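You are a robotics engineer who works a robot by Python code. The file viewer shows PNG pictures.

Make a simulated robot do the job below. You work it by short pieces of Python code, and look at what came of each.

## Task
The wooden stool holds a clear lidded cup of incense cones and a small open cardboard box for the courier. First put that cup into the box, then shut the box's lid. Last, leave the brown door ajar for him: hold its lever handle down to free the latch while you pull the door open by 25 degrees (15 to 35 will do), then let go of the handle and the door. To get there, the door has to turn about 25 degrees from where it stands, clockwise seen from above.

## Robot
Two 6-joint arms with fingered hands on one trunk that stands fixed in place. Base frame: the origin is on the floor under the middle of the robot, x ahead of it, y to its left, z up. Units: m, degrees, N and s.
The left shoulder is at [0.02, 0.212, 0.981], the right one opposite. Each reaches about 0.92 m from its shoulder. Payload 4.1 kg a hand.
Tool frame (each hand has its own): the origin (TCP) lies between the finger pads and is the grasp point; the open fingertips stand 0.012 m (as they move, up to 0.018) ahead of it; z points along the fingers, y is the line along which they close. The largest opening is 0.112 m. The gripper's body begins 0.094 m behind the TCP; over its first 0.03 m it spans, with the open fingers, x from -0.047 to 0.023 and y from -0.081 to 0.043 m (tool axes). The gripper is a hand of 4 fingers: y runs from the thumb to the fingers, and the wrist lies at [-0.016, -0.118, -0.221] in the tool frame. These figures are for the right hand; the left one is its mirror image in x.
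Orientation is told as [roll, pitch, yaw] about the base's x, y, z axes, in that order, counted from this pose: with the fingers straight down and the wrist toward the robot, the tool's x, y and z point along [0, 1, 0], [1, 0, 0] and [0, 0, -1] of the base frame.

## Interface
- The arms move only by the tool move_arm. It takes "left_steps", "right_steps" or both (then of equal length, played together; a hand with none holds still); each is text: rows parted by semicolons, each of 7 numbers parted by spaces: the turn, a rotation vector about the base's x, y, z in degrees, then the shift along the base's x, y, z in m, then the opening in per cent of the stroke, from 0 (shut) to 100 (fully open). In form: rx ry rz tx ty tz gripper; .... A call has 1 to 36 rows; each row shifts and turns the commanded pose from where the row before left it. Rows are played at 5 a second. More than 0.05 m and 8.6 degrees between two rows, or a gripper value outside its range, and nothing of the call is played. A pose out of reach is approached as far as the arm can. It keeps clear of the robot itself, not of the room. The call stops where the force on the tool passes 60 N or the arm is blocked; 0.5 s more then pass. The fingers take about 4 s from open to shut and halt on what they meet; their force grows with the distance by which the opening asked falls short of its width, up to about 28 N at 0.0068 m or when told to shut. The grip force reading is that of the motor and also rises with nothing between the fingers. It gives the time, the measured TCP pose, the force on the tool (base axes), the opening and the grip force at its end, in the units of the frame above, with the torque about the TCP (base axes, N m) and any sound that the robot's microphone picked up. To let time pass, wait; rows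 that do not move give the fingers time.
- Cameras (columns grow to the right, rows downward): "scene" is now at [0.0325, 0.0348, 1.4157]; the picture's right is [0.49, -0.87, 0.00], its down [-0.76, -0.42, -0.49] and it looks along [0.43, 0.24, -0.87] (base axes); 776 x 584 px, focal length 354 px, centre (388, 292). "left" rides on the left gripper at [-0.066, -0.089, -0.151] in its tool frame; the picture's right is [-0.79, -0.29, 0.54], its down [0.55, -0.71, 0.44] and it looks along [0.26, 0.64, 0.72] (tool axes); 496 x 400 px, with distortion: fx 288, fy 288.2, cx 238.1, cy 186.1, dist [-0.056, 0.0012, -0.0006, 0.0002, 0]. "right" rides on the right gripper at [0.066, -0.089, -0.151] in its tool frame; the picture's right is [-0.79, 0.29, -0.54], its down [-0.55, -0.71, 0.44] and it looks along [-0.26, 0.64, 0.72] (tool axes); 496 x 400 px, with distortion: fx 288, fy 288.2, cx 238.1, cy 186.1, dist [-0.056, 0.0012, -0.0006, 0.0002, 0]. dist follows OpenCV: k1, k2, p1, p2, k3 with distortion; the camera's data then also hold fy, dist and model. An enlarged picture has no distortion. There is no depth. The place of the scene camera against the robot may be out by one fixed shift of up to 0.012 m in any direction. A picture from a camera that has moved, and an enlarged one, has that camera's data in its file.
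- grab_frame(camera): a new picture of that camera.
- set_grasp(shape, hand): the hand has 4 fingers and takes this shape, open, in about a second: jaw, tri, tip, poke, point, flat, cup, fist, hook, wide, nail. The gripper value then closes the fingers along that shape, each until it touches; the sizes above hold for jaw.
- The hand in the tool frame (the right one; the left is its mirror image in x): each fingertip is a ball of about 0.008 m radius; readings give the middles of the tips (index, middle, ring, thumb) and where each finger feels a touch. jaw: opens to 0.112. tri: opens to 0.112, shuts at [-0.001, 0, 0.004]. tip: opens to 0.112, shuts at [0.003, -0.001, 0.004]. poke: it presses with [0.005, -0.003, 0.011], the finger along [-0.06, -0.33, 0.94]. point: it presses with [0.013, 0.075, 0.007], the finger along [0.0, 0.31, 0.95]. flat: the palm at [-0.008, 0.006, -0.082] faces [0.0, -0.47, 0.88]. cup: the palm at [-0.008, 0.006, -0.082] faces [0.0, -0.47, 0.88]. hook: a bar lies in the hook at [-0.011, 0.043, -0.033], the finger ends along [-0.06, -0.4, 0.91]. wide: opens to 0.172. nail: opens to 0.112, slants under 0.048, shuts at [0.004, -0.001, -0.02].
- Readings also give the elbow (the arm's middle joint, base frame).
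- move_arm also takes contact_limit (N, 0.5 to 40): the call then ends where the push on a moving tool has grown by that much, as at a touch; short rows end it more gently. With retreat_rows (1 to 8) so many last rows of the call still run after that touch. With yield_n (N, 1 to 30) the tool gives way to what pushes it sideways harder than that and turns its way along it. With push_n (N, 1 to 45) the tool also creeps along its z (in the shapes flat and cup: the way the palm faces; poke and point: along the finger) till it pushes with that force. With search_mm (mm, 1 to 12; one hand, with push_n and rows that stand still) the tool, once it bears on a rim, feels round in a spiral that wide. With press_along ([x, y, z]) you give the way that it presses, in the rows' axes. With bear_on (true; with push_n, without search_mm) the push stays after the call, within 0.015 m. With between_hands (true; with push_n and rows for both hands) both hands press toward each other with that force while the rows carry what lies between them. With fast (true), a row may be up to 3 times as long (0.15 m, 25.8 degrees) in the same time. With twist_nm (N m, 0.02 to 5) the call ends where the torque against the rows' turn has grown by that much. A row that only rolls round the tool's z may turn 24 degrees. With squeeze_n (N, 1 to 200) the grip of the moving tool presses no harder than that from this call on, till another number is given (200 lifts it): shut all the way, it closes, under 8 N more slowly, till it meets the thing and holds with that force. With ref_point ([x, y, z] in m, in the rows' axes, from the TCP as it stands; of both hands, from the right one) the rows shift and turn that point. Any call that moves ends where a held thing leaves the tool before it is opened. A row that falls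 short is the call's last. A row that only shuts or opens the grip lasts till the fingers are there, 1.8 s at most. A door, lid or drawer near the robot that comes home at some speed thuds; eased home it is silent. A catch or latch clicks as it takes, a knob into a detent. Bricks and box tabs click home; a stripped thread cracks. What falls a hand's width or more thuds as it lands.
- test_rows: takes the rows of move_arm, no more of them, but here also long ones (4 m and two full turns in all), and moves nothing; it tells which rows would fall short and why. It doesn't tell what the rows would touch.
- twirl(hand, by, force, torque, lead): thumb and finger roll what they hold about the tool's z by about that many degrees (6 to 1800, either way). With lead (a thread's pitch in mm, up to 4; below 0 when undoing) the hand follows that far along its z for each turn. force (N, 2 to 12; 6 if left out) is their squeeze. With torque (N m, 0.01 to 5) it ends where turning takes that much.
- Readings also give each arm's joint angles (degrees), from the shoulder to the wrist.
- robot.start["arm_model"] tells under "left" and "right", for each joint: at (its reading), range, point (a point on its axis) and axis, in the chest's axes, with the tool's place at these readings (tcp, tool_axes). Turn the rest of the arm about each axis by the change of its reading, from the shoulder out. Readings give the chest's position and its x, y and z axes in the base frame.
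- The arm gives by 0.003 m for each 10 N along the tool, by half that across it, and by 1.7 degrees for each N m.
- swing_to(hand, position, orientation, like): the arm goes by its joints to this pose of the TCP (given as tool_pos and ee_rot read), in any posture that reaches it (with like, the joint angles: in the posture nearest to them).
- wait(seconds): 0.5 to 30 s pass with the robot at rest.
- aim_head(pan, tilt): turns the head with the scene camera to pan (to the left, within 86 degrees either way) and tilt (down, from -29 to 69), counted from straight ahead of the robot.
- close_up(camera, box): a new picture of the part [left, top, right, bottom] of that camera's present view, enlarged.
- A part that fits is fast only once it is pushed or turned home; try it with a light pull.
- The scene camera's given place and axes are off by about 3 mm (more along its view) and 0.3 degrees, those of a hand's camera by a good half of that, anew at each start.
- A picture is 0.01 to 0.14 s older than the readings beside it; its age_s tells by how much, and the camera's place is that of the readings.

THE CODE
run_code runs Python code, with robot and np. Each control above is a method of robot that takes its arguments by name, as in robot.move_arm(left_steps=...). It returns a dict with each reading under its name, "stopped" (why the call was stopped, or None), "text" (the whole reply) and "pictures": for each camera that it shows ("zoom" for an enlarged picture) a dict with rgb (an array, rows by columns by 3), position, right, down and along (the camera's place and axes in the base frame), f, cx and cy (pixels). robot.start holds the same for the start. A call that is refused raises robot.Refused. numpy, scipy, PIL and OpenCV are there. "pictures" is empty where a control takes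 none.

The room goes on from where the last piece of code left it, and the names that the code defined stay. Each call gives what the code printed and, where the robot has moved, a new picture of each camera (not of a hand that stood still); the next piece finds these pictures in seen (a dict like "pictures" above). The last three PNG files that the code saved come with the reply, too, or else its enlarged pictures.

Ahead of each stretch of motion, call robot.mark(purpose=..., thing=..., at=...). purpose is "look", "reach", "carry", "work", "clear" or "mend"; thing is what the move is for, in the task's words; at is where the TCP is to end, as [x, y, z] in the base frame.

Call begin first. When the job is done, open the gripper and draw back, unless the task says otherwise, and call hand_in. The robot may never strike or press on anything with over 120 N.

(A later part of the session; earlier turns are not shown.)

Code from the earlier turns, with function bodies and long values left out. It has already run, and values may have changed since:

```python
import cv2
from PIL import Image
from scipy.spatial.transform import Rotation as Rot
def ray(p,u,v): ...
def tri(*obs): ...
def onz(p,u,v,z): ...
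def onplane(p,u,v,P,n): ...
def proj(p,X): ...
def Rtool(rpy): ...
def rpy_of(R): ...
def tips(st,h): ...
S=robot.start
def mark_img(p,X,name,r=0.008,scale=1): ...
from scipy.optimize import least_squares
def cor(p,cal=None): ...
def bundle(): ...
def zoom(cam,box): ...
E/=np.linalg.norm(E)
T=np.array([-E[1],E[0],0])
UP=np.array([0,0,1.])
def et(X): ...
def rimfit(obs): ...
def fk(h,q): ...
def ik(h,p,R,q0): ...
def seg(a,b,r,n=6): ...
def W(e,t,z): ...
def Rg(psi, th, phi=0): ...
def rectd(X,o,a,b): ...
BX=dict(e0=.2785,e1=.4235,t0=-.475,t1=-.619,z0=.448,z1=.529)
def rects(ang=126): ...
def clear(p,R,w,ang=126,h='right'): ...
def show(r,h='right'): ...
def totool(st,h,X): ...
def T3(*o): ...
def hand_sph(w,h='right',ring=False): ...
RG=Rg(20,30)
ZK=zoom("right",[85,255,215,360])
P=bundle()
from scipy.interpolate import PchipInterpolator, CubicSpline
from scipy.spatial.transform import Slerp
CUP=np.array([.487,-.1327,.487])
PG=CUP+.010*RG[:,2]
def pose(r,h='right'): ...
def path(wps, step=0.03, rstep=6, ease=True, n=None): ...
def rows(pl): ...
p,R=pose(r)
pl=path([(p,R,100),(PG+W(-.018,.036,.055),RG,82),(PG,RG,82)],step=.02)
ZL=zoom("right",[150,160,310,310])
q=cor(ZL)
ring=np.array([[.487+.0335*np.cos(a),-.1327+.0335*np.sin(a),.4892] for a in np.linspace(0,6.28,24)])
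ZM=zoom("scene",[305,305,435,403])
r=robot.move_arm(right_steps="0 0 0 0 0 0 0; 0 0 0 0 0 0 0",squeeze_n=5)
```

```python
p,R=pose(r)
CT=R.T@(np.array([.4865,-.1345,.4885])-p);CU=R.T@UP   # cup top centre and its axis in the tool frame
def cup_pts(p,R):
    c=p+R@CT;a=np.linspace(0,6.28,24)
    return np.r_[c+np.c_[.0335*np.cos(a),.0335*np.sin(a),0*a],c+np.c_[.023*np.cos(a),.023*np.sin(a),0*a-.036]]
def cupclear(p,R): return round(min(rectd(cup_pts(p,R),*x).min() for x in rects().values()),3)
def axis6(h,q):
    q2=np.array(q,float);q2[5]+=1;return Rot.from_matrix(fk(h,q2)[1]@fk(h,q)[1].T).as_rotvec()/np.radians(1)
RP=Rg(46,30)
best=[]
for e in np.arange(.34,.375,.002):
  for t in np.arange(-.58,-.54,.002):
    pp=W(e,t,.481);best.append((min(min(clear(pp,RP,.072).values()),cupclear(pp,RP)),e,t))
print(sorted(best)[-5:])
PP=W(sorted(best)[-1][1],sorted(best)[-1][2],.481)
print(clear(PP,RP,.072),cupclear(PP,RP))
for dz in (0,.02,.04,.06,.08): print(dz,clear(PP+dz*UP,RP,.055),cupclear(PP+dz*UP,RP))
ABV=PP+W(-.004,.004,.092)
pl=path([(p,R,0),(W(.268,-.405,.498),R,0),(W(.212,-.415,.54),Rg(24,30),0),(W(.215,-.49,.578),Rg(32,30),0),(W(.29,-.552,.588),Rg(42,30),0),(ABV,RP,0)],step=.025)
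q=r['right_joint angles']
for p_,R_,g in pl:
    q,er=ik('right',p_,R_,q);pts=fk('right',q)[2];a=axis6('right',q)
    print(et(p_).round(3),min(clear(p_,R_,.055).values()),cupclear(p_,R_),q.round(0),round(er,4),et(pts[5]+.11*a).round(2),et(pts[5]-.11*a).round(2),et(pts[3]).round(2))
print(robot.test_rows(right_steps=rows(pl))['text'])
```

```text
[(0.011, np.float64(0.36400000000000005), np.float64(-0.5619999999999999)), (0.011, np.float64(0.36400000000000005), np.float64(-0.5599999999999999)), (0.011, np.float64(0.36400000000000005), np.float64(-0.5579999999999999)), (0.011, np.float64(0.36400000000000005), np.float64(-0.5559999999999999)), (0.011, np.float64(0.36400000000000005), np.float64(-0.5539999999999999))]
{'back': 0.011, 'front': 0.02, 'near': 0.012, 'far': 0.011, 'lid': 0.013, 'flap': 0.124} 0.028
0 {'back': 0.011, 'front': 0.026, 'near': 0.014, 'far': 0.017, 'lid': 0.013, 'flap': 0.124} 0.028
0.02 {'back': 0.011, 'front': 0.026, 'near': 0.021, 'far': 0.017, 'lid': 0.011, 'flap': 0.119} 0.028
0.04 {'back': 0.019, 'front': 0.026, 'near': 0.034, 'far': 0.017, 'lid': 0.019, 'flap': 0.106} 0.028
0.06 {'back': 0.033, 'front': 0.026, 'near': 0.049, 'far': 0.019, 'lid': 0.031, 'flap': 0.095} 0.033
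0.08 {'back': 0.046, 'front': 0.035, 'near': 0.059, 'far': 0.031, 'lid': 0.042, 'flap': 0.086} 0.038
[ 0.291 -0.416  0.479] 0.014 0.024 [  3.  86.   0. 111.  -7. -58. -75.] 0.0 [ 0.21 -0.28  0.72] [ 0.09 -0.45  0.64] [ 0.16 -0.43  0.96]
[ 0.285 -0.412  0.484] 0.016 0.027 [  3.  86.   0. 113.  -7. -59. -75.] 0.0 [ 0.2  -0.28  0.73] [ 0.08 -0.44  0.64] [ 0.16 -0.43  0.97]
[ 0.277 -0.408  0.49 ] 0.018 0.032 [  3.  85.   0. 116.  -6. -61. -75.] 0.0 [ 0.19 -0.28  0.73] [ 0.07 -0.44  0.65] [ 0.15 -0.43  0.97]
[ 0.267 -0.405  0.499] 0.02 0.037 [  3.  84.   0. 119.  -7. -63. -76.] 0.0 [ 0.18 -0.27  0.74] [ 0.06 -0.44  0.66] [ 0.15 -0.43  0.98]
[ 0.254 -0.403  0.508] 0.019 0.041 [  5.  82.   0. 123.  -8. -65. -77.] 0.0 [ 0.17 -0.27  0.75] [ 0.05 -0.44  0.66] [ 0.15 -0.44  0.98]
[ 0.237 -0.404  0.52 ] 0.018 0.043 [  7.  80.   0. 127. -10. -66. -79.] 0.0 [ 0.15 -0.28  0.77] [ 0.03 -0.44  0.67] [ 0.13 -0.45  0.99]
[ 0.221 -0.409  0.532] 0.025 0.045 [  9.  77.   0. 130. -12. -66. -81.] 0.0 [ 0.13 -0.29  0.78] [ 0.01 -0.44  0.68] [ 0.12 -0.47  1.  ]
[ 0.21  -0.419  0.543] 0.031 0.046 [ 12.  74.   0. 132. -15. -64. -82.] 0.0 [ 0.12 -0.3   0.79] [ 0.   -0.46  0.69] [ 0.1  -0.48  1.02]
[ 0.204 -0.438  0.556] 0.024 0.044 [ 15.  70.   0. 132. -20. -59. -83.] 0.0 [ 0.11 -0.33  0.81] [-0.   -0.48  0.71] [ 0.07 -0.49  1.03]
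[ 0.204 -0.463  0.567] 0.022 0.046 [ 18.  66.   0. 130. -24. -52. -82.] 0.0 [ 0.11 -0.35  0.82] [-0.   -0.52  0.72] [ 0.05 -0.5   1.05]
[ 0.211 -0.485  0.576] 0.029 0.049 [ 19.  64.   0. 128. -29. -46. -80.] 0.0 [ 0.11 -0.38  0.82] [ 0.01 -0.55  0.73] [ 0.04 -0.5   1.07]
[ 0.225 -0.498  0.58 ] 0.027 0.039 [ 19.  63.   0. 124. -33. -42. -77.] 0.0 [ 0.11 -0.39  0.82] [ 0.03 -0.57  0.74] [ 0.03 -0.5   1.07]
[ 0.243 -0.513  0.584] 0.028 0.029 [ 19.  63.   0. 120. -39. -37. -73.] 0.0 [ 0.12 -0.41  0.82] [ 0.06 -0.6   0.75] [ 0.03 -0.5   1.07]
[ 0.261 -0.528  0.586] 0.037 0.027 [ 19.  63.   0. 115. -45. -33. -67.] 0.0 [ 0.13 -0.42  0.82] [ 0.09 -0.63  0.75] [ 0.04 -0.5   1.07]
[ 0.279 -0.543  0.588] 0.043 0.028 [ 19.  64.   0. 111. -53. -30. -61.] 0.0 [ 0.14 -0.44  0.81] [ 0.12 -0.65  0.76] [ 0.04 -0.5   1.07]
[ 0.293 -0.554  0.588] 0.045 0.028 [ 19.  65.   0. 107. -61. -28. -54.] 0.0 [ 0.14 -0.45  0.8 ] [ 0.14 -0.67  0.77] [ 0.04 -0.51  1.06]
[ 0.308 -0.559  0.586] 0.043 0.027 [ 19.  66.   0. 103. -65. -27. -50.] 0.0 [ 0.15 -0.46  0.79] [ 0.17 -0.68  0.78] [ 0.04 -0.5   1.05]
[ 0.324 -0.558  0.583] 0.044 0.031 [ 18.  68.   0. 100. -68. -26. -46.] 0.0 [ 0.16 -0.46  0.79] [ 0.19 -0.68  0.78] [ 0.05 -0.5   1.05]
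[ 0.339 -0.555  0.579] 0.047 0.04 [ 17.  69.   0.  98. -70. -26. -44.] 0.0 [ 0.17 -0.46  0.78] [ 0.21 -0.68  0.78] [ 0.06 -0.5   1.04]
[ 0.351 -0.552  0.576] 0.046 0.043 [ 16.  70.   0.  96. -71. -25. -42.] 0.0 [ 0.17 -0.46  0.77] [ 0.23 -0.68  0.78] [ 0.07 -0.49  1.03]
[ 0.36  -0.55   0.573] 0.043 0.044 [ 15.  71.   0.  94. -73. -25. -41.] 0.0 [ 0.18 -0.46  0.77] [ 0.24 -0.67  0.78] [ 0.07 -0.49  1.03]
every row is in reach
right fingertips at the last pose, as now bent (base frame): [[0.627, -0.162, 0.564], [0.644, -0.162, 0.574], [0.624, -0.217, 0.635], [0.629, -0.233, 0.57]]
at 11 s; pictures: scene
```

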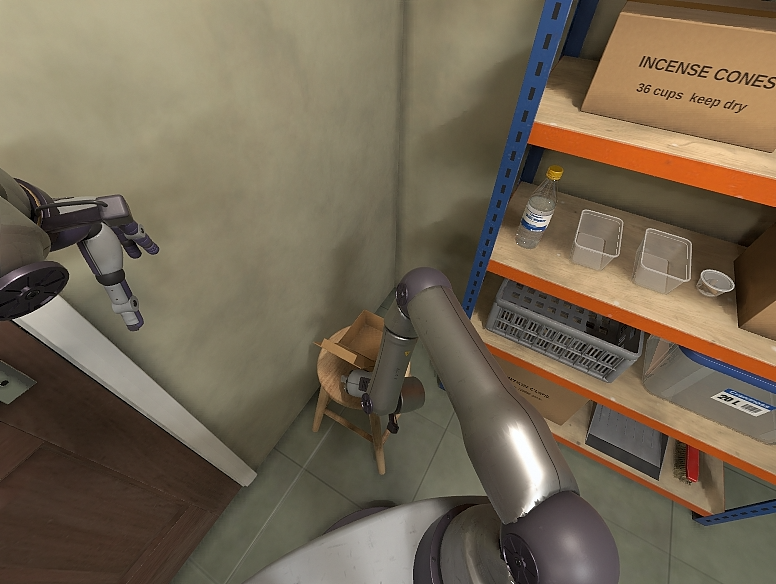

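```python
q=r['right_joint angles'];pts=fk('right',q)[2];a=axis6('right',q)
uv=proj(cor(ZM),np.array([pts[5]-s*a for s in (0,.06,.09,.11,.13)]));print(uv)
assert uv[3,0]>690
PP=W(.363,-.560,.481);ABV=PP+W(-.003,.002,.088)
pl=path([(p,R,0),(W(.272,-.406,.498),R,0),(W(.212,-.415,.54),Rg(24,30),0),(W(.212,-.49,.578),Rg(32,30),0),(W(.29,-.548,.588),Rg(41,30),0),(ABV,RP,0)],step=.025)
robot.mark(purpose="carry",thing="clear lidded cup of incense cones",at=[float(x) for x in PP])
r=robot.move_arm(right_steps=rows(pl));show(r)
```

```text
[[597.5413 539.3285]
 [723.3263 510.2655]
 [782.643  496.5602]
 [820.954  487.7083]
 [858.3208 479.0746]]
15.7 stopped: None
   right_tool_pos [0.6357, -0.2015, 0.5671]
   right_ee_rot [-29.7, -0.1, 85.8]
   right_ft_force [0.6, -0.5, -1.4]
   right_torque [0.01, 0.01, 0.01]
   right_gripper_width 0.0549
   right_finger_force 4.8
   right_shape tri
   right_fingertips [[0.009, 0.0332, 0.0044], [-0.0111, 0.0326, 0.0038], [-0.028, -0.0242, -0.0606], [0.0002, -0.039, 0.0025]]
   right_touch [[0.0065, 0.0282, -0.0028], [-0.0086, 0.0303, -0.0016], None, [-0.0016, -0.0347, -0.0046]]
   right_joint angles [16.7, 72.6, 0.0, 91.3, -78.0, -25.0, -36.1]
   right_elbow [0.3693, -0.3381, 1.017]
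   right joints allow a turn about the tool's z of [280.0, -10.0]
at 16 s; pictures: scene, right
```

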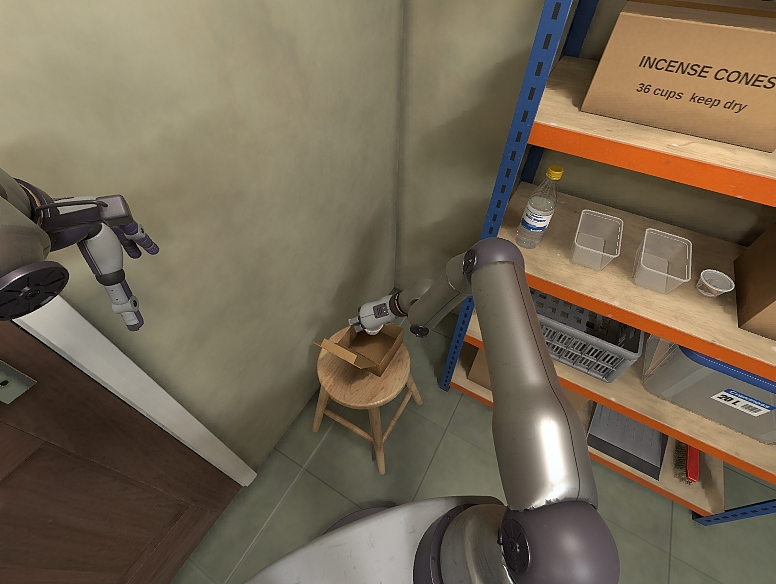

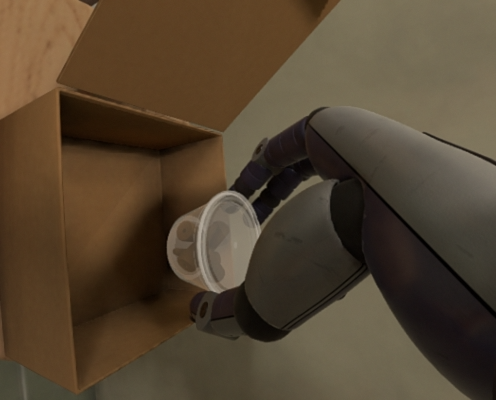

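```python
rp=seen['right'];rp['cam']='right';RP1=rp
b=BX
C=np.array([W(e,t,z) for e in (b['e0'],b['e1']) for t in (b['t0'],b['t1']) for z in (b['z0'],b['z1'])])
print(proj(cor(rp),C))
ZN=zoom("right",[0,50,260,260]);mark_img(cor(ZN),C,'a.png',r=.0005)
ZO=zoom("right",[0,240,200,400]);mark_img(cor(ZO),C,'b.png',r=.0005)
ZP=zoom("scene",[305,280,435,380]);mark_img(cor(ZP),C,'c.png',r=.0005)
```

```text
[[ -8.5458 120.8268]
 [ 57.0656  82.8979]
 [  3.1916 352.5559]
 [ 75.6897 390.1562]
 [157.8579 147.8098]
 [221.9195 132.7035]
 [167.9735 287.1159]
 [235.3737 293.9929]]
at 16 s; pictures: a.png, b.png, c.png
```

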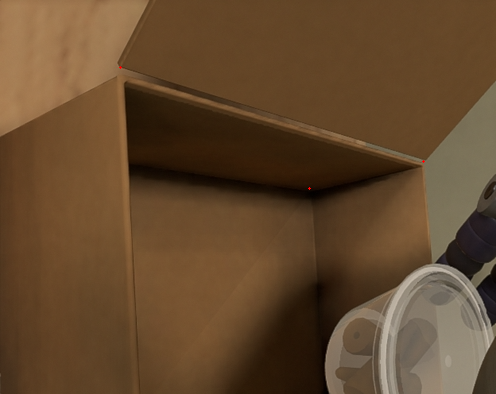

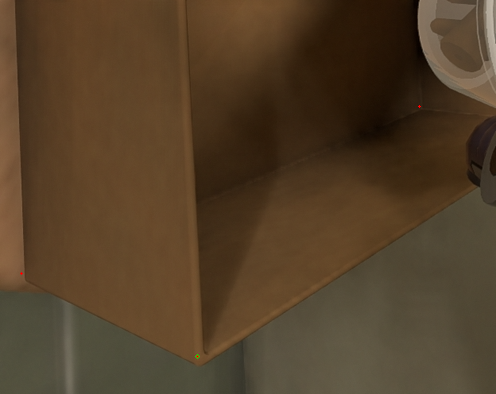

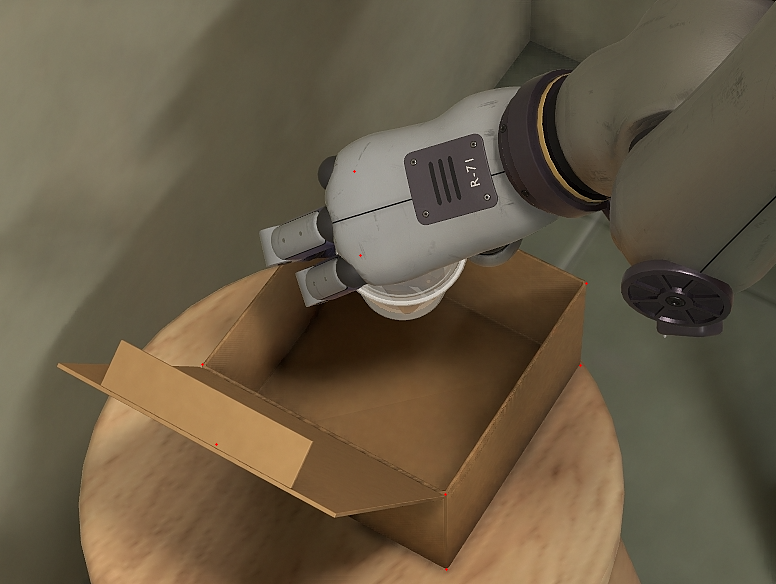

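```python
# tool pose from a hand camera's data
def camtool(h):
    c=S['pictures'][h];p0,Ra=pose(S,h);M=np.c_[c['right'],c['down'],c['along']]
    return Ra.T@(c['position']-p0),Ra.T@M
def pose_from(c,h='right'):
    t,M=camtool(h);Rr=Rot.from_matrix(np.c_[c['right'],c['down'],c['along']]@M.T).as_matrix();return c['position']-Rr@t,Rr
p,R=pose_from(ZN);print(p,rpy_of(R),ABV,et(p))
for nm,uv,x in (('index',(301,288),.012),('middle',(263,246),-.011)):
    X=onplane(cor(ZP),*uv,p+x*R[:,0],R[:,0]);print(nm,R.T@(X-p),et(X))
s=hand_sph(.055);im=np.ascontiguousarray(ZP['rgb']).copy();c=cor(ZP)
for x in s:
    X=p+R@x[:3];u,v=proj(c,X)[0];cv2.circle(im,(int(u),int(v)),int(c['f']*x[3]/((X-c['position'])@c['along'])),(0,255,0),1)
Image.fromarray(im).save('a.png')
```

```text
[ 0.6381 -0.1989  0.5712] [-29.9516  -0.0645  85.8047] [ 0.6335 -0.1991  0.569 ] [ 0.3637 -0.5608  0.5712]
index [ 0.012   0.05   -0.0098] [ 0.3873 -0.5142  0.5738]
middle [-0.011   0.0651 -0.0273] [ 0.4058 -0.5111  0.6005]
at 16 s; pictures: a.png
```

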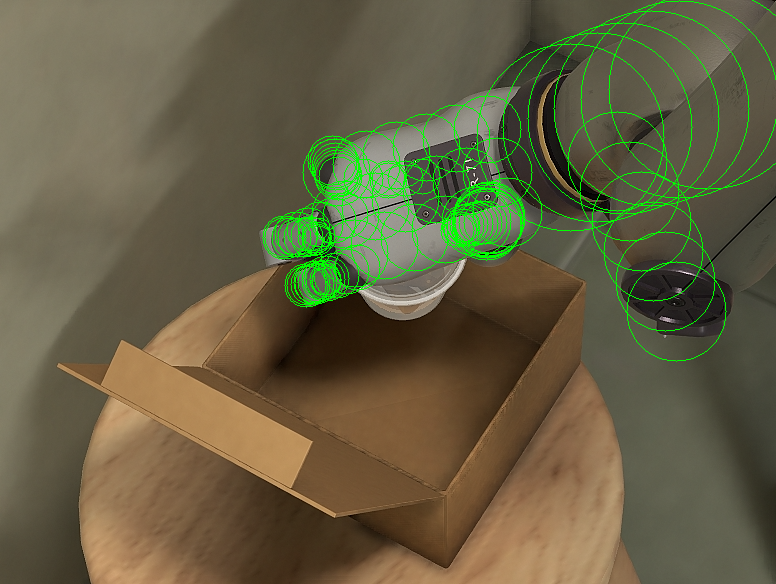

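```python
g=robot.grab_frame(camera="right");print(g.keys(),g['text'])
c=g['pictures']['right'];print(c['position'],pose_from(c)[0],camtool('right')[0],camtool('left')[0])
print(robot.test_rows(right_steps="0 0 0 0 0 0 0")['text']);print(tips(r,'right'))
print(fk('right',r['right_joint angles'])[0])
print(r['pictures'].keys())
for nm,c in (('ZK',ZK),('ZL',ZL)): print(nm,pose_from(c)[0])
```

```text
dict_keys(['stopped', 'text', 'taken', 'pictures']) taken
[ 0.4974 -0.2794  0.6665] [ 0.6381 -0.1989  0.5712] [ 0.0689 -0.0904 -0.1498] [-0.0649 -0.0904 -0.1523]
every row is in reach
right fingertips at the last pose, as now bent (base frame): [[0.632, -0.167, 0.56], [0.649, -0.168, 0.57], [0.626, -0.223, 0.635], [0.634, -0.239, 0.566]]
[[ 0.6325 -0.168   0.5589]
 [ 0.6496 -0.1698  0.5694]
 [ 0.6282 -0.2253  0.6336]
 [ 0.6339 -0.2405  0.5648]]
[ 0.6352 -0.201   0.5676]
dict_keys([])
ZK [ 0.4073 -0.0657  0.6578]
ZL [ 0.4927 -0.1333  0.4829]
at 16 s; pictures: scene
```

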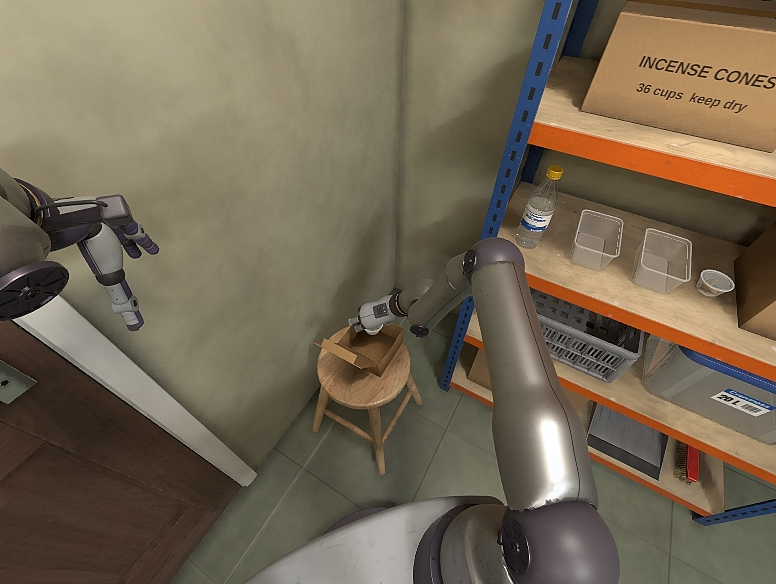

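```python
p,R=pose(r)
pl=path([(p,R,0),(W(.3605,-.5615,.491),R,0)],step=.018)
r=robot.move_arm(right_steps=rows(pl));show(r)
if r['stopped'] is None and np.linalg.norm(r['right_ft_force'])<2.5:
    r=robot.move_arm(right_steps="; ".join(["0 0 0 0 0 -0.0025 0"]*5),contact_limit=1.5);show(r)
```

```text
17.5 stopped: None
   right_tool_pos [0.6352, -0.1996, 0.4927]
   right_ee_rot [-29.8, -0.1, 85.8]
   right_ft_force [0.2, 0.0, 0.8]
   right_torque [0.01, 0.02, 0.02]
   right_gripper_width 0.0528
   right_finger_force 4.9
   right_shape tri
   right_fingertips [[0.0089, 0.0324, 0.0052], [-0.0112, 0.0323, 0.0058], [-0.028, -0.0242, -0.0606], [-0.0004, -0.0382, 0.0032]]
   right_touch [[0.0068, 0.0283, -0.0022], [-0.0082, 0.0298, -0.0005], None, [-0.0005, -0.0337, -0.0055]]
   right_joint angles [19.5, 83.7, 0.0, 80.1, -81.2, -25.9, -35.6]
   right_elbow [0.3742, -0.333, 0.9408]
   right joints allow a turn about the tool's z of [280.0, -10.0]
19.0 stopped: None
   right_tool_pos [0.6351, -0.2002, 0.4807]
   right_ee_rot [-29.8, -0.1, 85.8]
   right_ft_force [-0.6, -0.4, -0.4]
   right_torque [0.0, -0.05, 0.0]
   right_gripper_width 0.0485
   right_finger_force 5.2
   right_shape tri
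   right_fingertips [[0.0092, 0.0303, 0.0036], [-0.0102, 0.0302, 0.0038], [-0.028, -0.0242, -0.0606], [0.001, -0.0338, 0.0035]]
   right_touch [[0.0078, 0.0291, -0.0144], [-0.0111, 0.0264, -0.0052], None, [0.0011, -0.03, -0.0059]]
   right_joint angles [20.1, 85.5, 0.0, 78.1, -82.1, -26.0, -35.2]
   right_elbow [0.3729, -0.333, 0.9324]
   right joints allow a turn about the tool's z of [260.0, -10.0]
at 19 s; pictures: scene, right
```

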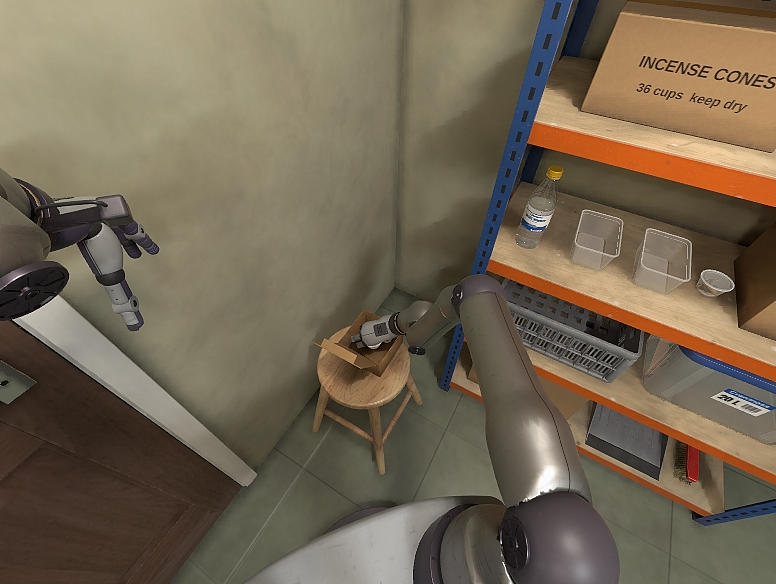

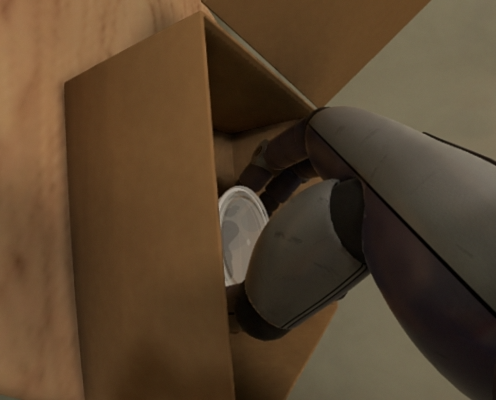

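```python
ZQ=zoom("right",[180,170,320,300]);ZR=zoom("scene",[340,315,405,365])
Image.fromarray(ZQ['rgb']).resize((992,int(2*ZQ['rgb'].shape[0])),Image.LANCZOS).save('a.png');Image.fromarray(ZR['rgb']).save('b.png')
for nm,c,st in (('start',S['pictures']['right'],S),('now',ZQ,r)):
    p,R=pose(st);print(nm,c['position']-(p+R@np.array([.066,-.089,-.151])))
```

```text
start [-0.0014  0.0029 -0.0012]
now [ 0.0009  0.0018 -0.0009]
at 19 s; pictures: a.png, b.png
```

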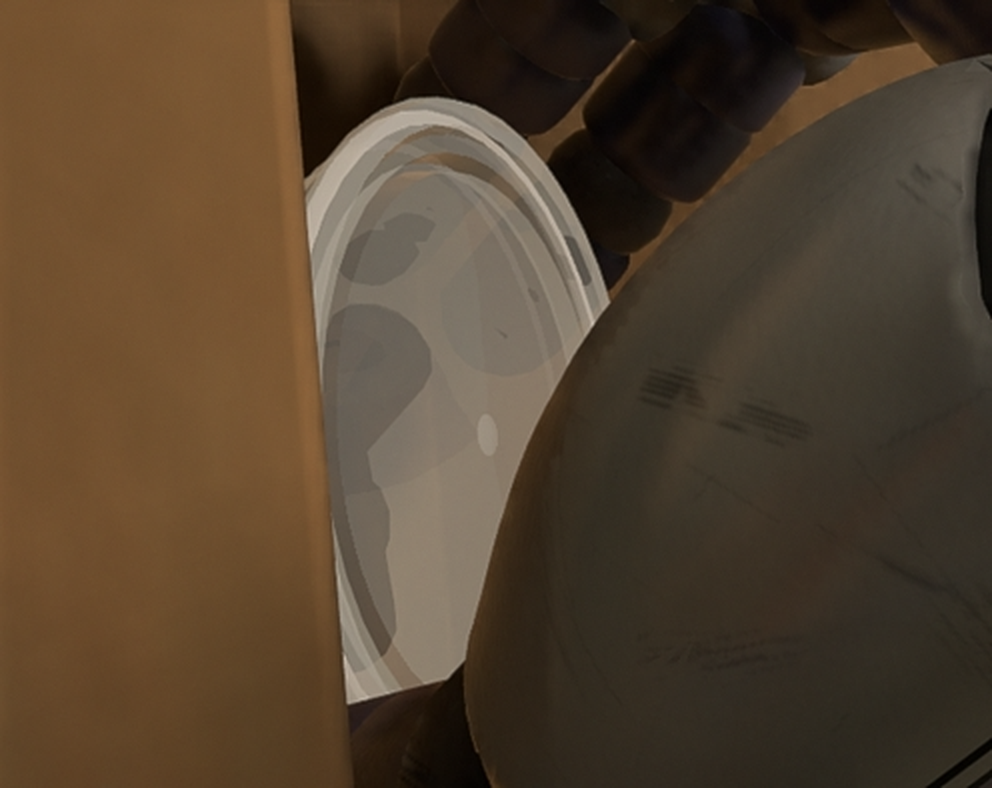

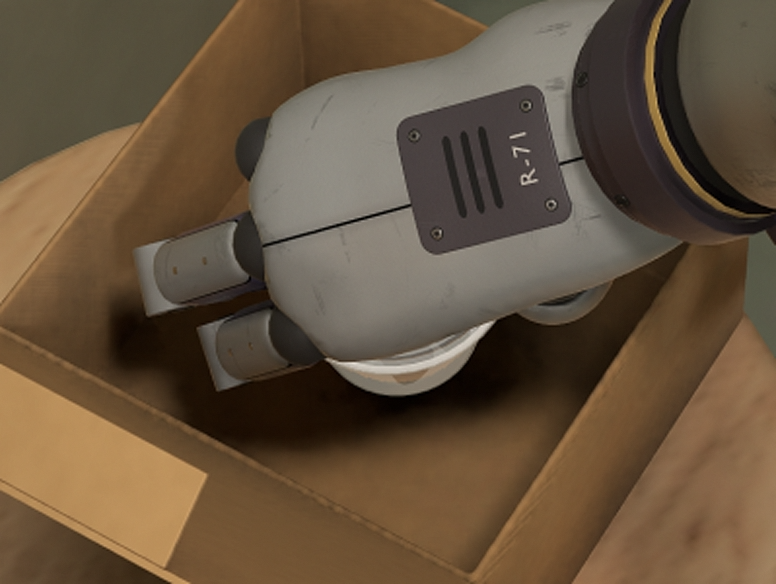

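```python
def circ(c,n,rad,N=720):
    a=np.cross(n,[1,0,0]);a/=np.linalg.norm(a);b=np.cross(n,a);t=np.linspace(0,2*np.pi,N)[:,None];return c+rad*(a*np.cos(t)+b*np.sin(t))
cQ,cR=cor(ZQ),cor(ZR)
def f(x):
    n=np.array([x[3],x[4],1.]);n/=np.linalg.norm(n);c=x[:3];out=[]
    U=proj(cQ,circ(c,n,.033))
    for uv in ((175,62),(215,48),(255,64),(285,105),(305,150),(172,345)): out.append(np.linalg.norm(U-uv,axis=1).min()/3)
    out+=list((proj(cQ,c)[0]-[243.5,217])/3)
    U=proj(cR,circ(c-.003*n,n,.0335))
    for uv in ((330,362),(395,377),(450,361),(495,322)): out.append(np.linalg.norm(U-uv,axis=1).min()/5)
    U=proj(cR,circ(c-.036*n,n,.0225))
    for uv in ((360,385),(405,396),(450,378)): out.append(np.linalg.norm(U-uv,axis=1).min()/5)
    return out
s=least_squares(f,[.632,-.2,.495,0.1,0.01],diff_step=1e-3,x_scale=[.002,.002,.002,.05,.05]);x=s.x
n=np.array([x[3],x[4],1.]);n/=np.linalg.norm(n)
print(x,np.degrees(np.arccos(n[2])),s.fun.round(1),circ(x[:3]-.036*n,n,.0225)[:,2].min(),tips(r,'right'))
```

```text
[ 0.6293 -0.2019  0.4996 -0.094   0.0475] 6.011103124961575 [ 1.   0.2  0.5  0.2  0.1  0.3 -0.4 -0.7  0.6  0.4  0.7  0.7  0.4  0.5  0.5] 0.46144847082715007 [[ 0.6311 -0.1695  0.4731]
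 [ 0.648  -0.1709  0.4825]
 [ 0.6275 -0.224   0.5472]
 [ 0.6335 -0.234   0.4771]]
at 19 s; pictures: none, as the robot has not moved
```

```python
r=robot.move_arm(right_steps="0 0 0 0.0003 0 -0.003 0; 0 0 0 0.0003 0 -0.003 0",contact_limit=1.5);show(r)
robot.mark(purpose="clear",thing="clear lidded cup of incense cones",at=[float(x) for x in W(.355,-.55,.60)])
r=robot.move_arm(right_steps="0 0 0 0 0 0 69");show(r)
```

```text
19.9 stopped: None
   right_tool_pos [0.6371, -0.2001, 0.4741]
   right_ee_rot [-29.8, -0.2, 85.8]
   right_ft_force [-0.4, -0.6, 0.5]
   right_torque [0.03, 0.05, 0.01]
   right_gripper_width 0.0463
   right_finger_force 5.0
   right_shape tri
   right_fingertips [[0.0092, 0.0286, 0.005], [-0.0119, 0.0292, 0.004], [-0.028, -0.0242, -0.0606], [0.0005, -0.0336, 0.003]]
   right_touch [[0.0082, 0.0278, -0.014], [-0.0116, 0.0277, -0.005], None, [0.0, -0.0297, -0.0081]]
   right_joint angles [20.5, 86.6, 0.0, 76.5, -83.6, -26.0, -33.8]
   right_elbow [0.3673, -0.328, 0.918]
   right joints allow a turn about the tool's z of [240.0, -10.0]
21.3 stopped: None
   right_tool_pos [0.6372, -0.2002, 0.4739]
   right_ee_rot [-29.8, -0.1, 85.8]
   right_ft_force [0.3, -0.1, 0.2]
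   right_mean force [0.02, 0.12, 0.23]
   right_torque [-0.01, -0.01, -0.04]
   right_gripper_width 0.0772
   right_finger_force 0.0
   right_shape tri
   right_fingertips [[0.0104, 0.0454, 0.0052], [-0.0113, 0.0458, 0.0037], [-0.0269, -0.0221, -0.0459], [0.0001, -0.0466, 0.0032]]
   right_joint angles [20.5, 86.7, 0.0, 76.4, -83.6, -26.0, -33.9]
   right_elbow [0.3673, -0.328, 0.918]
   right joints allow a turn about the tool's z of [240.0, -10.0]
at 21 s; pictures: scene, right
```

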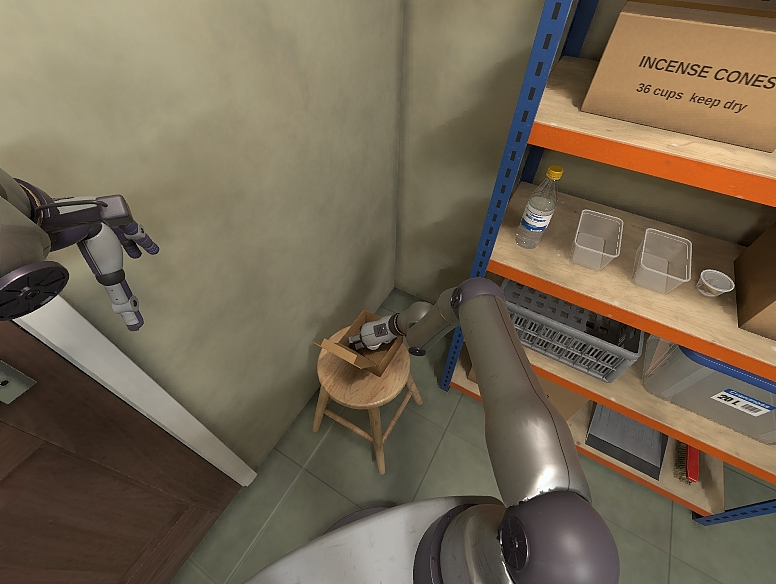

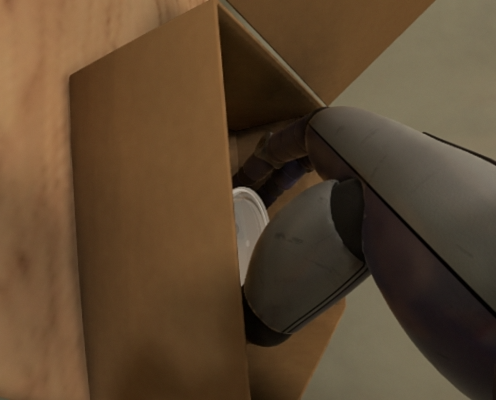

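```python
BX.update(t0=-.4725,t1=-.6165)
p,R=pose(r)
MID=W(.355,-.535,.615)
pl=path([(p,R,69),(p+W(-.002,0,.035),R,69),(p+W(-.004,.002,.075),R,67),(MID,Rg(40,30),50)],step=.022)
print([min(clear(p_,R_,g*.00112).values()) for p_,R_,g in pl])
robot.mark(purpose="clear",thing="clear lidded cup of incense cones",at=[float(x) for x in MID])
r=robot.move_arm(right_steps=rows(pl));show(r)
ZS=zoom("right",[0,80,260,340])
```

```text
[0.008, 0.01, 0.012, 0.012, 0.014, 0.025, 0.045, 0.055, 0.058, 0.059]
23.5 stopped: None
   right_tool_pos [0.614, -0.1832, 0.6145]
   right_ee_rot [-30.3, 0.5, 79.9]
   right_ft_force [1.0, -0.6, -0.6]
   right_torque [0.04, -0.05, -0.01]
   right_gripper_width 0.0556
   right_finger_force 0.1
   right_shape tri
   right_fingertips [[0.0092, 0.0372, 0.004], [-0.0106, 0.0351, 0.0034], [-0.0272, -0.0213, -0.0459], [0.0005, -0.0356, 0.0034]]
   right_joint angles [9.6, 64.7, 0.0, 103.5, -50.1, -25.3, -53.5]
   right_elbow [0.3644, -0.3083, 1.078]
   right joints allow a turn about the tool's z of [280.0, -10.0]
at 23 s; pictures: scene, right, 053_zoom.png
```

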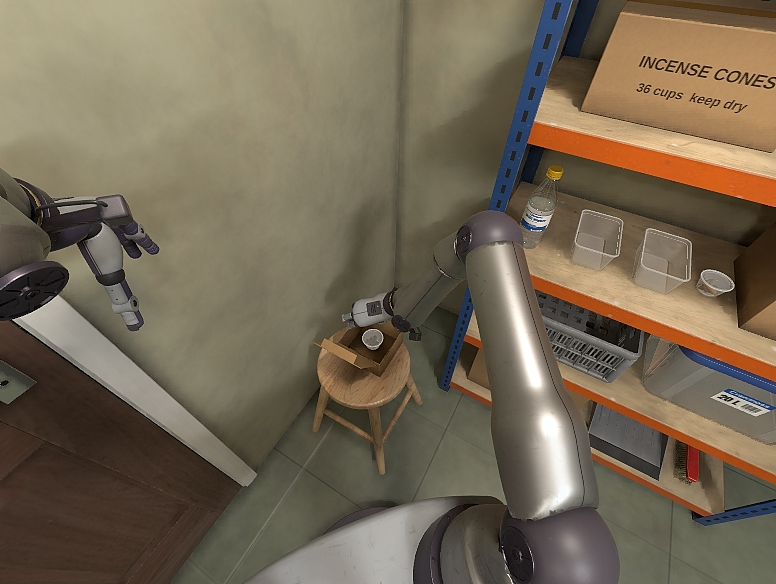

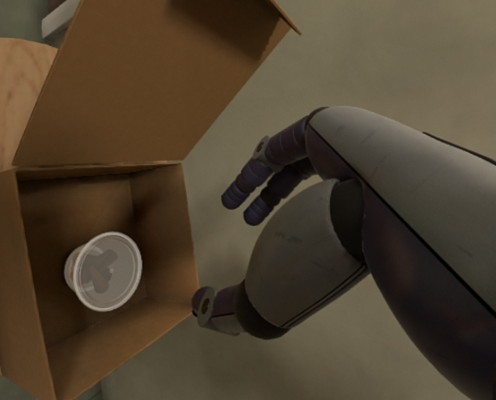

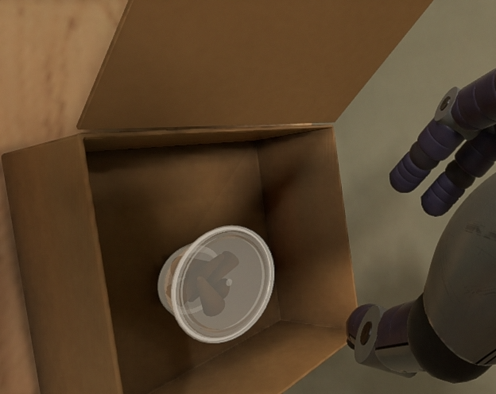

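```python
ZT=zoom("scene",[305,305,435,403])
mark_img(cor(ZT),np.array([P[k] for k in ('lid tip far','lid tip near','box near right top','flap end far','hinge near','base near hinge')]),'b.png',r=.0005)
HG=W(.35,-.4715,.5335)
def lid_pose(ang,rho,R,w=0.0):
    a=np.radians(ang);d=-T*np.cos(a)+UP*np.sin(a);n=T*np.sin(a)+UP*np.cos(a)
    s=hand_sph(w);rect=(HG-.0725*E,.145*E,.150*d)
    off=.06
    while off>-.02:
        p=HG+rho*d+off*n
        c=(rectd(p+s[:,:3]@R.T,*rect)-s[:,3])
        if c.min()<.001: break
        off-=.0005
    return p,off,s[c.argmin()]
q=r['right_joint angles'];ARC=[]
for ang in (126,115,100,85,70,55,40,25,12,0):
    rho=np.interp(ang,[0,60,100,126],[.126,.124,.132,.136]);th=np.interp(ang,[0,60,126],[22,30,34]);psi=np.interp(ang,[0,126],[10,20])
    R=Rg(psi,th);p,off,sp=lid_pose(ang,rho,R);q,er=ik('right',p,R,q);ARC.append((p,R,0))
    print(ang,et(p).round(3),round(off,3),sp.round(3),q.round(0),round(er,4))
p,R=pose(r)
pl=path([(p,R,50),(W(.35,-.47,.682),Rg(32,31),30),(W(.35,-.395,.708),Rg(24,33),12),(W(.35,-.345,.675),Rg(20,34),4),(ARC[0][0]+W(0,.016,-.002),ARC[0][1],4)],step=.028)
q=r['right_joint angles']
for p_,R_,g in pl:
    q,er=ik('right',p_,R_,q);print(et(p_).round(3),min(clear(p_,R_,g*.00112).values()),q.round(0),round(er,4))
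print(robot.test_rows(right_steps=rows(pl))['text'])
```

```text
126 [ 0.35  -0.364  0.624] 0.033 [-0.03  -0.003 -0.026  0.01 ] [-19.  71.   0. 122.  12. -56. -72.] 0.0
115 [ 0.35  -0.399  0.648] 0.017 [-0.011  0.008  0.004  0.008] [-15.  65.   0. 121.  10. -50. -73.] 0.0
100 [ 0.35  -0.431  0.66 ] 0.017 [-0.011  0.008  0.004  0.008] [-12.  62.   0. 119.   9. -44. -74.] 0.0
85 [ 0.35  -0.466  0.663] 0.017 [-0.011  0.008  0.004  0.008] [ -8.  60.   0. 115.   7. -38. -74.] 0.0
70 [ 0.35  -0.499  0.658] 0.016 [-0.011  0.008  0.004  0.008] [ -4.  60.   0. 111.   4. -34. -74.] 0.0
55 [ 0.35  -0.53   0.644] 0.015 [-0.011  0.008  0.004  0.008] [ -1.  62.   0. 105.   0. -29. -72.] 0.0
40 [ 0.35  -0.558  0.624] 0.013 [-0.011  0.008  0.004  0.008] [  3.  65.   0.  99.  -4. -25. -68.] 0.0
25 [ 0.35  -0.58   0.598] 0.012 [ 0.    -0.008  0.002  0.009] [  6.  68.   0.  93. -10. -22. -63.] 0.0
12 [ 0.35  -0.591  0.574] 0.014 [0.011 0.008 0.004 0.008] [  8.  72.   0.  89. -14. -19. -59.] 0.0
0 [ 0.35  -0.597  0.55 ] 0.016 [0.011 0.008 0.004 0.008] [  9.  75.   0.  84. -18. -18. -55.] 0.0
[ 0.355 -0.533  0.614] 0.057 [ 10.  65.   0. 104. -50. -25. -54.] 0.0
[ 0.354 -0.528  0.624] 0.054 [  8.  63.   0. 105. -46. -26. -56.] 0.0
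[ 0.353 -0.519  0.637] 0.046 [  7.  62.   0. 108. -41. -26. -59.] 0.0
[ 0.352 -0.507  0.652] 0.036 [  4.  59.   0. 111. -34. -27. -62.] 0.0
[ 0.351 -0.491  0.667] 0.031 [  1.  57.   0. 114. -26. -29. -65.] 0.0
[ 0.35  -0.472  0.681] 0.031 [ -2.  56.   0. 117. -18. -31. -68.] 0.0
[ 0.35  -0.45   0.693] 0.024 [ -6.  55.   0. 120.  -9. -34. -71.] 0.0
[ 0.35  -0.423  0.703] 0.018 [-11.  54.   0. 123.  -0. -38. -73.] 0.0
[ 0.35  -0.397  0.708] 0.028 [-16.  55.   0. 125.   8. -42. -74.] 0.0
[ 0.35  -0.37   0.701] 0.032 [-21.  58.   0. 126.  13. -47. -73.] 0.0
[ 0.35  -0.349  0.684] 0.031 [-24.  62.   0. 127.  17. -52. -72.] 0.0
[ 0.35  -0.345  0.667] 0.026 [-24.  65.   0. 126.  17. -54. -71.] 0.0
[ 0.35  -0.346  0.65 ] 0.023 [-23.  68.   0. 124.  16. -56. -71.] 0.0
[ 0.35  -0.347  0.633] 0.02 [-22.  70.   0. 123.  15. -57. -70.] 0.0
[ 0.35  -0.348  0.622] 0.014 [-21.  72.   0. 122.  14. -58. -71.] 0.0
every row is in reach
right fingertips at the last pose, as now bent (base frame): [[0.506, -0.011, 0.614], [0.52, -0.021, 0.625], [0.479, -0.062, 0.675], [0.475, -0.078, 0.619]]
at 23 s; pictures: scene, b.png
```

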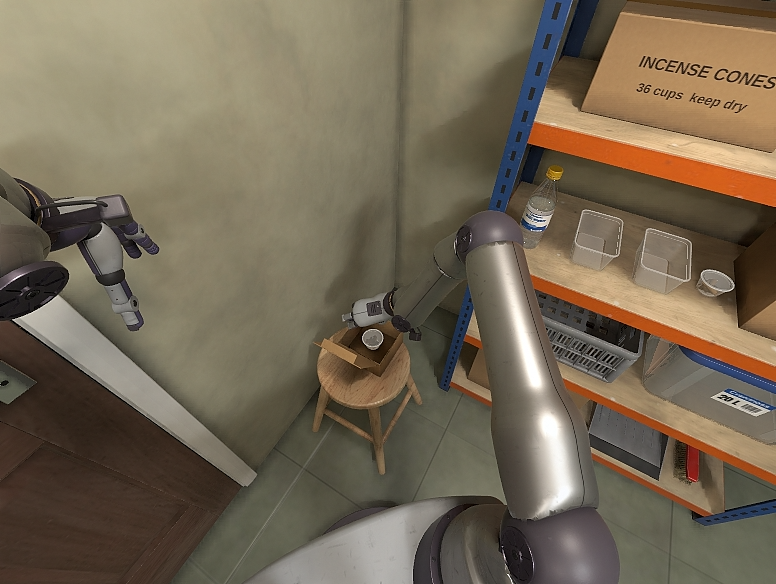

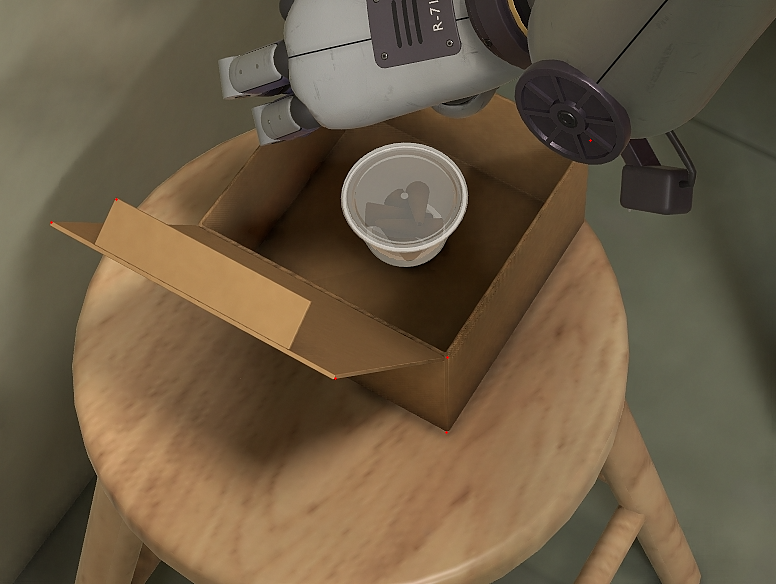

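```python
ARC=[];ANG=(126,115,100,85,70,55,40,25,12,0)
for ang in ANG:
    rho=np.interp(ang,[0,60,100,126],[.126,.124,.130,.135]);th=np.interp(ang,[0,60,126],[22,30,40]);psi=np.interp(ang,[0,126],[10,18])
    R=Rg(psi,th);p,off,sp=lid_pose(ang,rho,R,.0134);ARC.append((p,R,12));print(ang,et(p).round(3),round(off,3),sp.round(3))
p,R=pose(r)
pl=path([(p,R,50),(W(.35,-.472,.686),Rg(32,33),32),(W(.35,-.397,.712),Rg(23,37),16),(W(.35,-.347,.675),Rg(19,40),12),(ARC[0][0]+W(0,.017,-.003),ARC[0][1],12)],step=.028)
print([min(clear(p_,R_,g*.00112).values()) for p_,R_,g in pl])
pl2=path([pl[-1]]+ARC[:8],step=.018)
assert 'every row' in robot.test_rows(right_steps=rows(pl))['text']
robot.mark(purpose="reach",thing="box's lid",at=[float(x) for x in pl[-1][0]])
r=robot.move_arm(right_steps=rows(pl));show(r)
if r['stopped'] is None:
    robot.mark(purpose="work",thing="box's lid",at=[float(x) for x in ARC[-1][0]])
    r=robot.move_arm(right_steps=rows(pl2));show(r)
ZU=zoom("scene",[305,290,435,390]);ZV=zoom("left",[396,120,496,230])
```

```text
126 [ 0.35  -0.379  0.633] 0.016 [-0.011  0.015  0.004  0.008]
115 [ 0.35  -0.401  0.647] 0.016 [-0.011  0.015  0.004  0.008]
100 [ 0.35  -0.433  0.659] 0.016 [-0.011  0.015  0.004  0.008]
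85 [ 0.35  -0.467  0.662] 0.015 [-0.011  0.015  0.004  0.008]
70 [ 0.35  -0.5    0.657] 0.015 [-0.011  0.015  0.004  0.008]
55 [ 0.35  -0.531  0.644] 0.014 [ 0.    -0.015  0.002  0.009]
40 [ 0.35  -0.558  0.624] 0.013 [ 0.    -0.015  0.002  0.009]
25 [ 0.35  -0.579  0.598] 0.013 [ 0.    -0.015  0.002  0.009]
12 [ 0.35  -0.591  0.574] 0.014 [0.011 0.015 0.004 0.008]
0 [ 0.35  -0.597  0.55 ] 0.016 [0.011 0.015 0.004 0.008]
[0.057, 0.054, 0.047, 0.038, 0.034, 0.034, 0.029, 0.021, 0.029, 0.032, 0.03, 0.024, 0.019, 0.016, 0.01]
26.8 stopped: None
   right_tool_pos [0.5016, -0.0565, 0.6295]
   right_ee_rot [-39.9, -0.1, 57.8]
   right_ft_force [0.8, 0.1, 0.0]
   right_torque [-0.01, 0.01, -0.02]
   right_gripper_width 0.0147
   right_finger_force 0.0
   right_shape tri
   right_fingertips [[0.0072, 0.0149, 0.004], [-0.0106, 0.0151, 0.0035], [-0.0277, -0.0217, -0.0467], [0.0006, -0.0148, 0.0027]]
   right_joint angles [-21.6, 73.2, 0.0, 122.6, 17.3, -63.9, -73.7]
   right_elbow [0.3604, -0.1119, 1.0956]
   right joints allow a turn about the tool's z of [290.0, -40.0]
31.0 stopped: None
   right_tool_pos [0.6391, -0.2239, 0.5987]
   right_ee_rot [-25.2, -0.5, 51.4]
   right_ft_force [-0.5, -0.1, -0.5]
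   right_torque [0.0, 0.03, 0.0]
   right_gripper_width 0.015
   right_finger_force 0.2
   right_shape tri
   right_fingertips [[0.0072, 0.0149, 0.004], [-0.0106, 0.0151, 0.0035], [-0.0277, -0.0217, -0.0467], [0.0006, -0.0165, 0.0031]]
   right_joint angles [6.0, 68.0, 0.0, 93.7, -10.3, -22.0, -62.2]
   right_elbow [0.3765, -0.2864, 1.0673]
   right joints allow a turn about the tool's z of [180.0, -20.0]
at 31 s; pictures: scene, right, 061_zoom.png, 062_zoom.png
```

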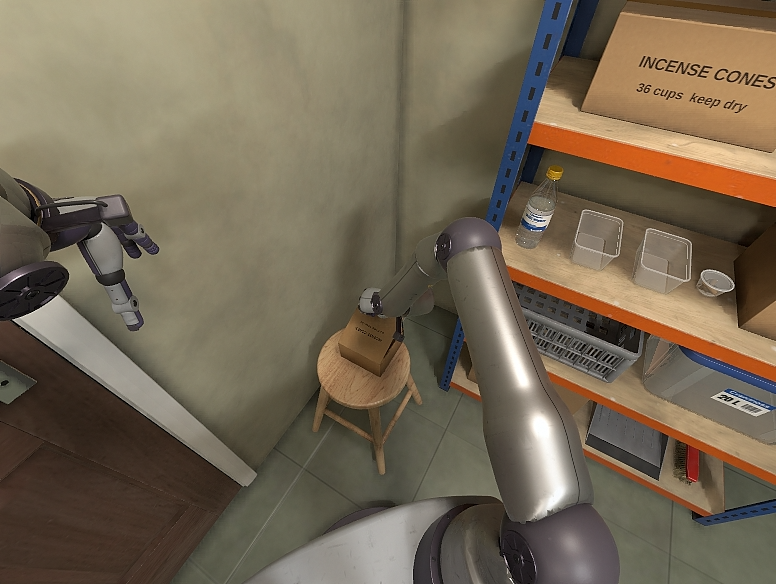

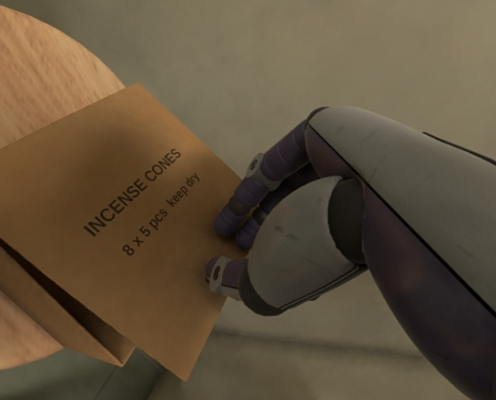

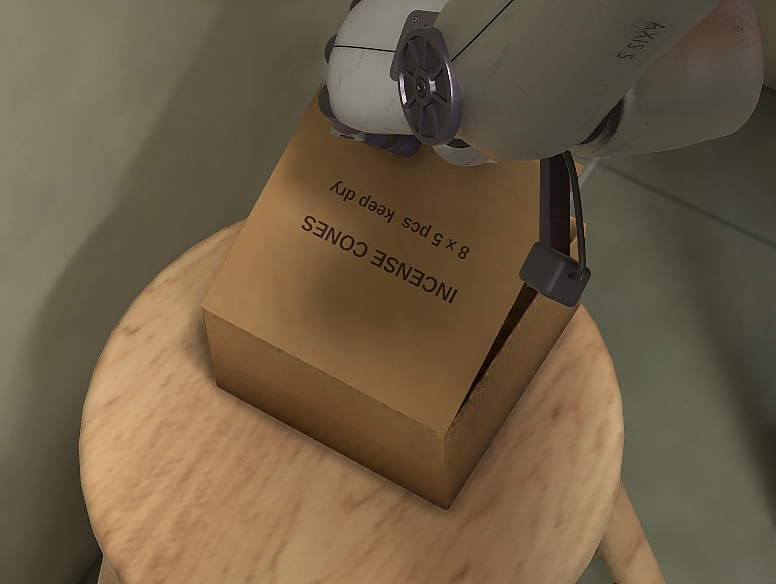

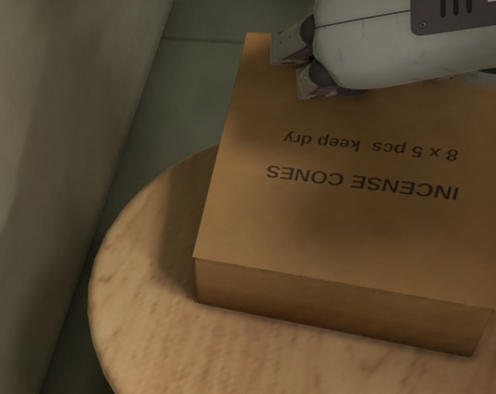

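```python
p,R=pose(r)
pl=path([(p,R,12),(ARC[8][0]+W(0,-.001,0),ARC[8][1],12),(ARC[9][0]+W(0,-.002,0),ARC[9][1],12),(ARC[9][0]+W(0,-.002,-.007),ARC[9][1],12)],step=.005,ease=False)
r=robot.move_arm(right_steps=rows(pl),contact_limit=6);show(r);print(r['text'][-300:])
ZU=zoom("scene",[305,290,435,390]);ZW=zoom("right",[0,200,260,400])
```

```text
34.2 stopped: stopped in row 12 (right hand): the force on the tool changed by as much as was asked; the commanded pose now lies on the row's line, as far along as the tool got
   right_tool_pos [0.6526, -0.2348, 0.5475]
   right_ee_rot [-22.0, 0.3, 49.5]
   right_ft_force [-0.5, 0.6, 4.7]
   right_torque [0.06, 0.01, -0.01]
   right_gripper_width 0.0142
   right_finger_force 0.1
   right_shape tri
   right_fingertips [[0.0075, 0.0143, 0.0045], [-0.0106, 0.0151, 0.0035], [-0.0277, -0.0217, -0.0467], [0.0006, -0.0165, 0.0031]]
   right_touch [[0.0123, 0.0168, 0.013], None, None, None]
   right_joint angles [8.9, 75.4, 0.0, 83.5, -16.6, -17.4, -55.3]
   right_elbow [0.3849, -0.2874, 1.0155]
   right joints allow a turn about the tool's z of [150.0, -10.0]
   heard thud
   stopped in row 12 (right hand) the force on the tool changed by as much as was asked; the commanded pose now lies on the row's line, as far along as the tool got
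0.0003, -0.0002, 0.9811]
chest axes: [[1.0, 0.0, 0.0001], [0.0, 1.0, 0.0], [-0.0001, 0.0, 1.0]]
head pan, tilt: [-20.1, 50.1]
heard: thud
stopped in row 12 (right hand): the force on the tool changed by as much as was asked; the commanded pose now lies on the row's line, as far along as the tool got
at 34 s; pictures: scene, right, 065_zoom.png, 066_zoom.png
```

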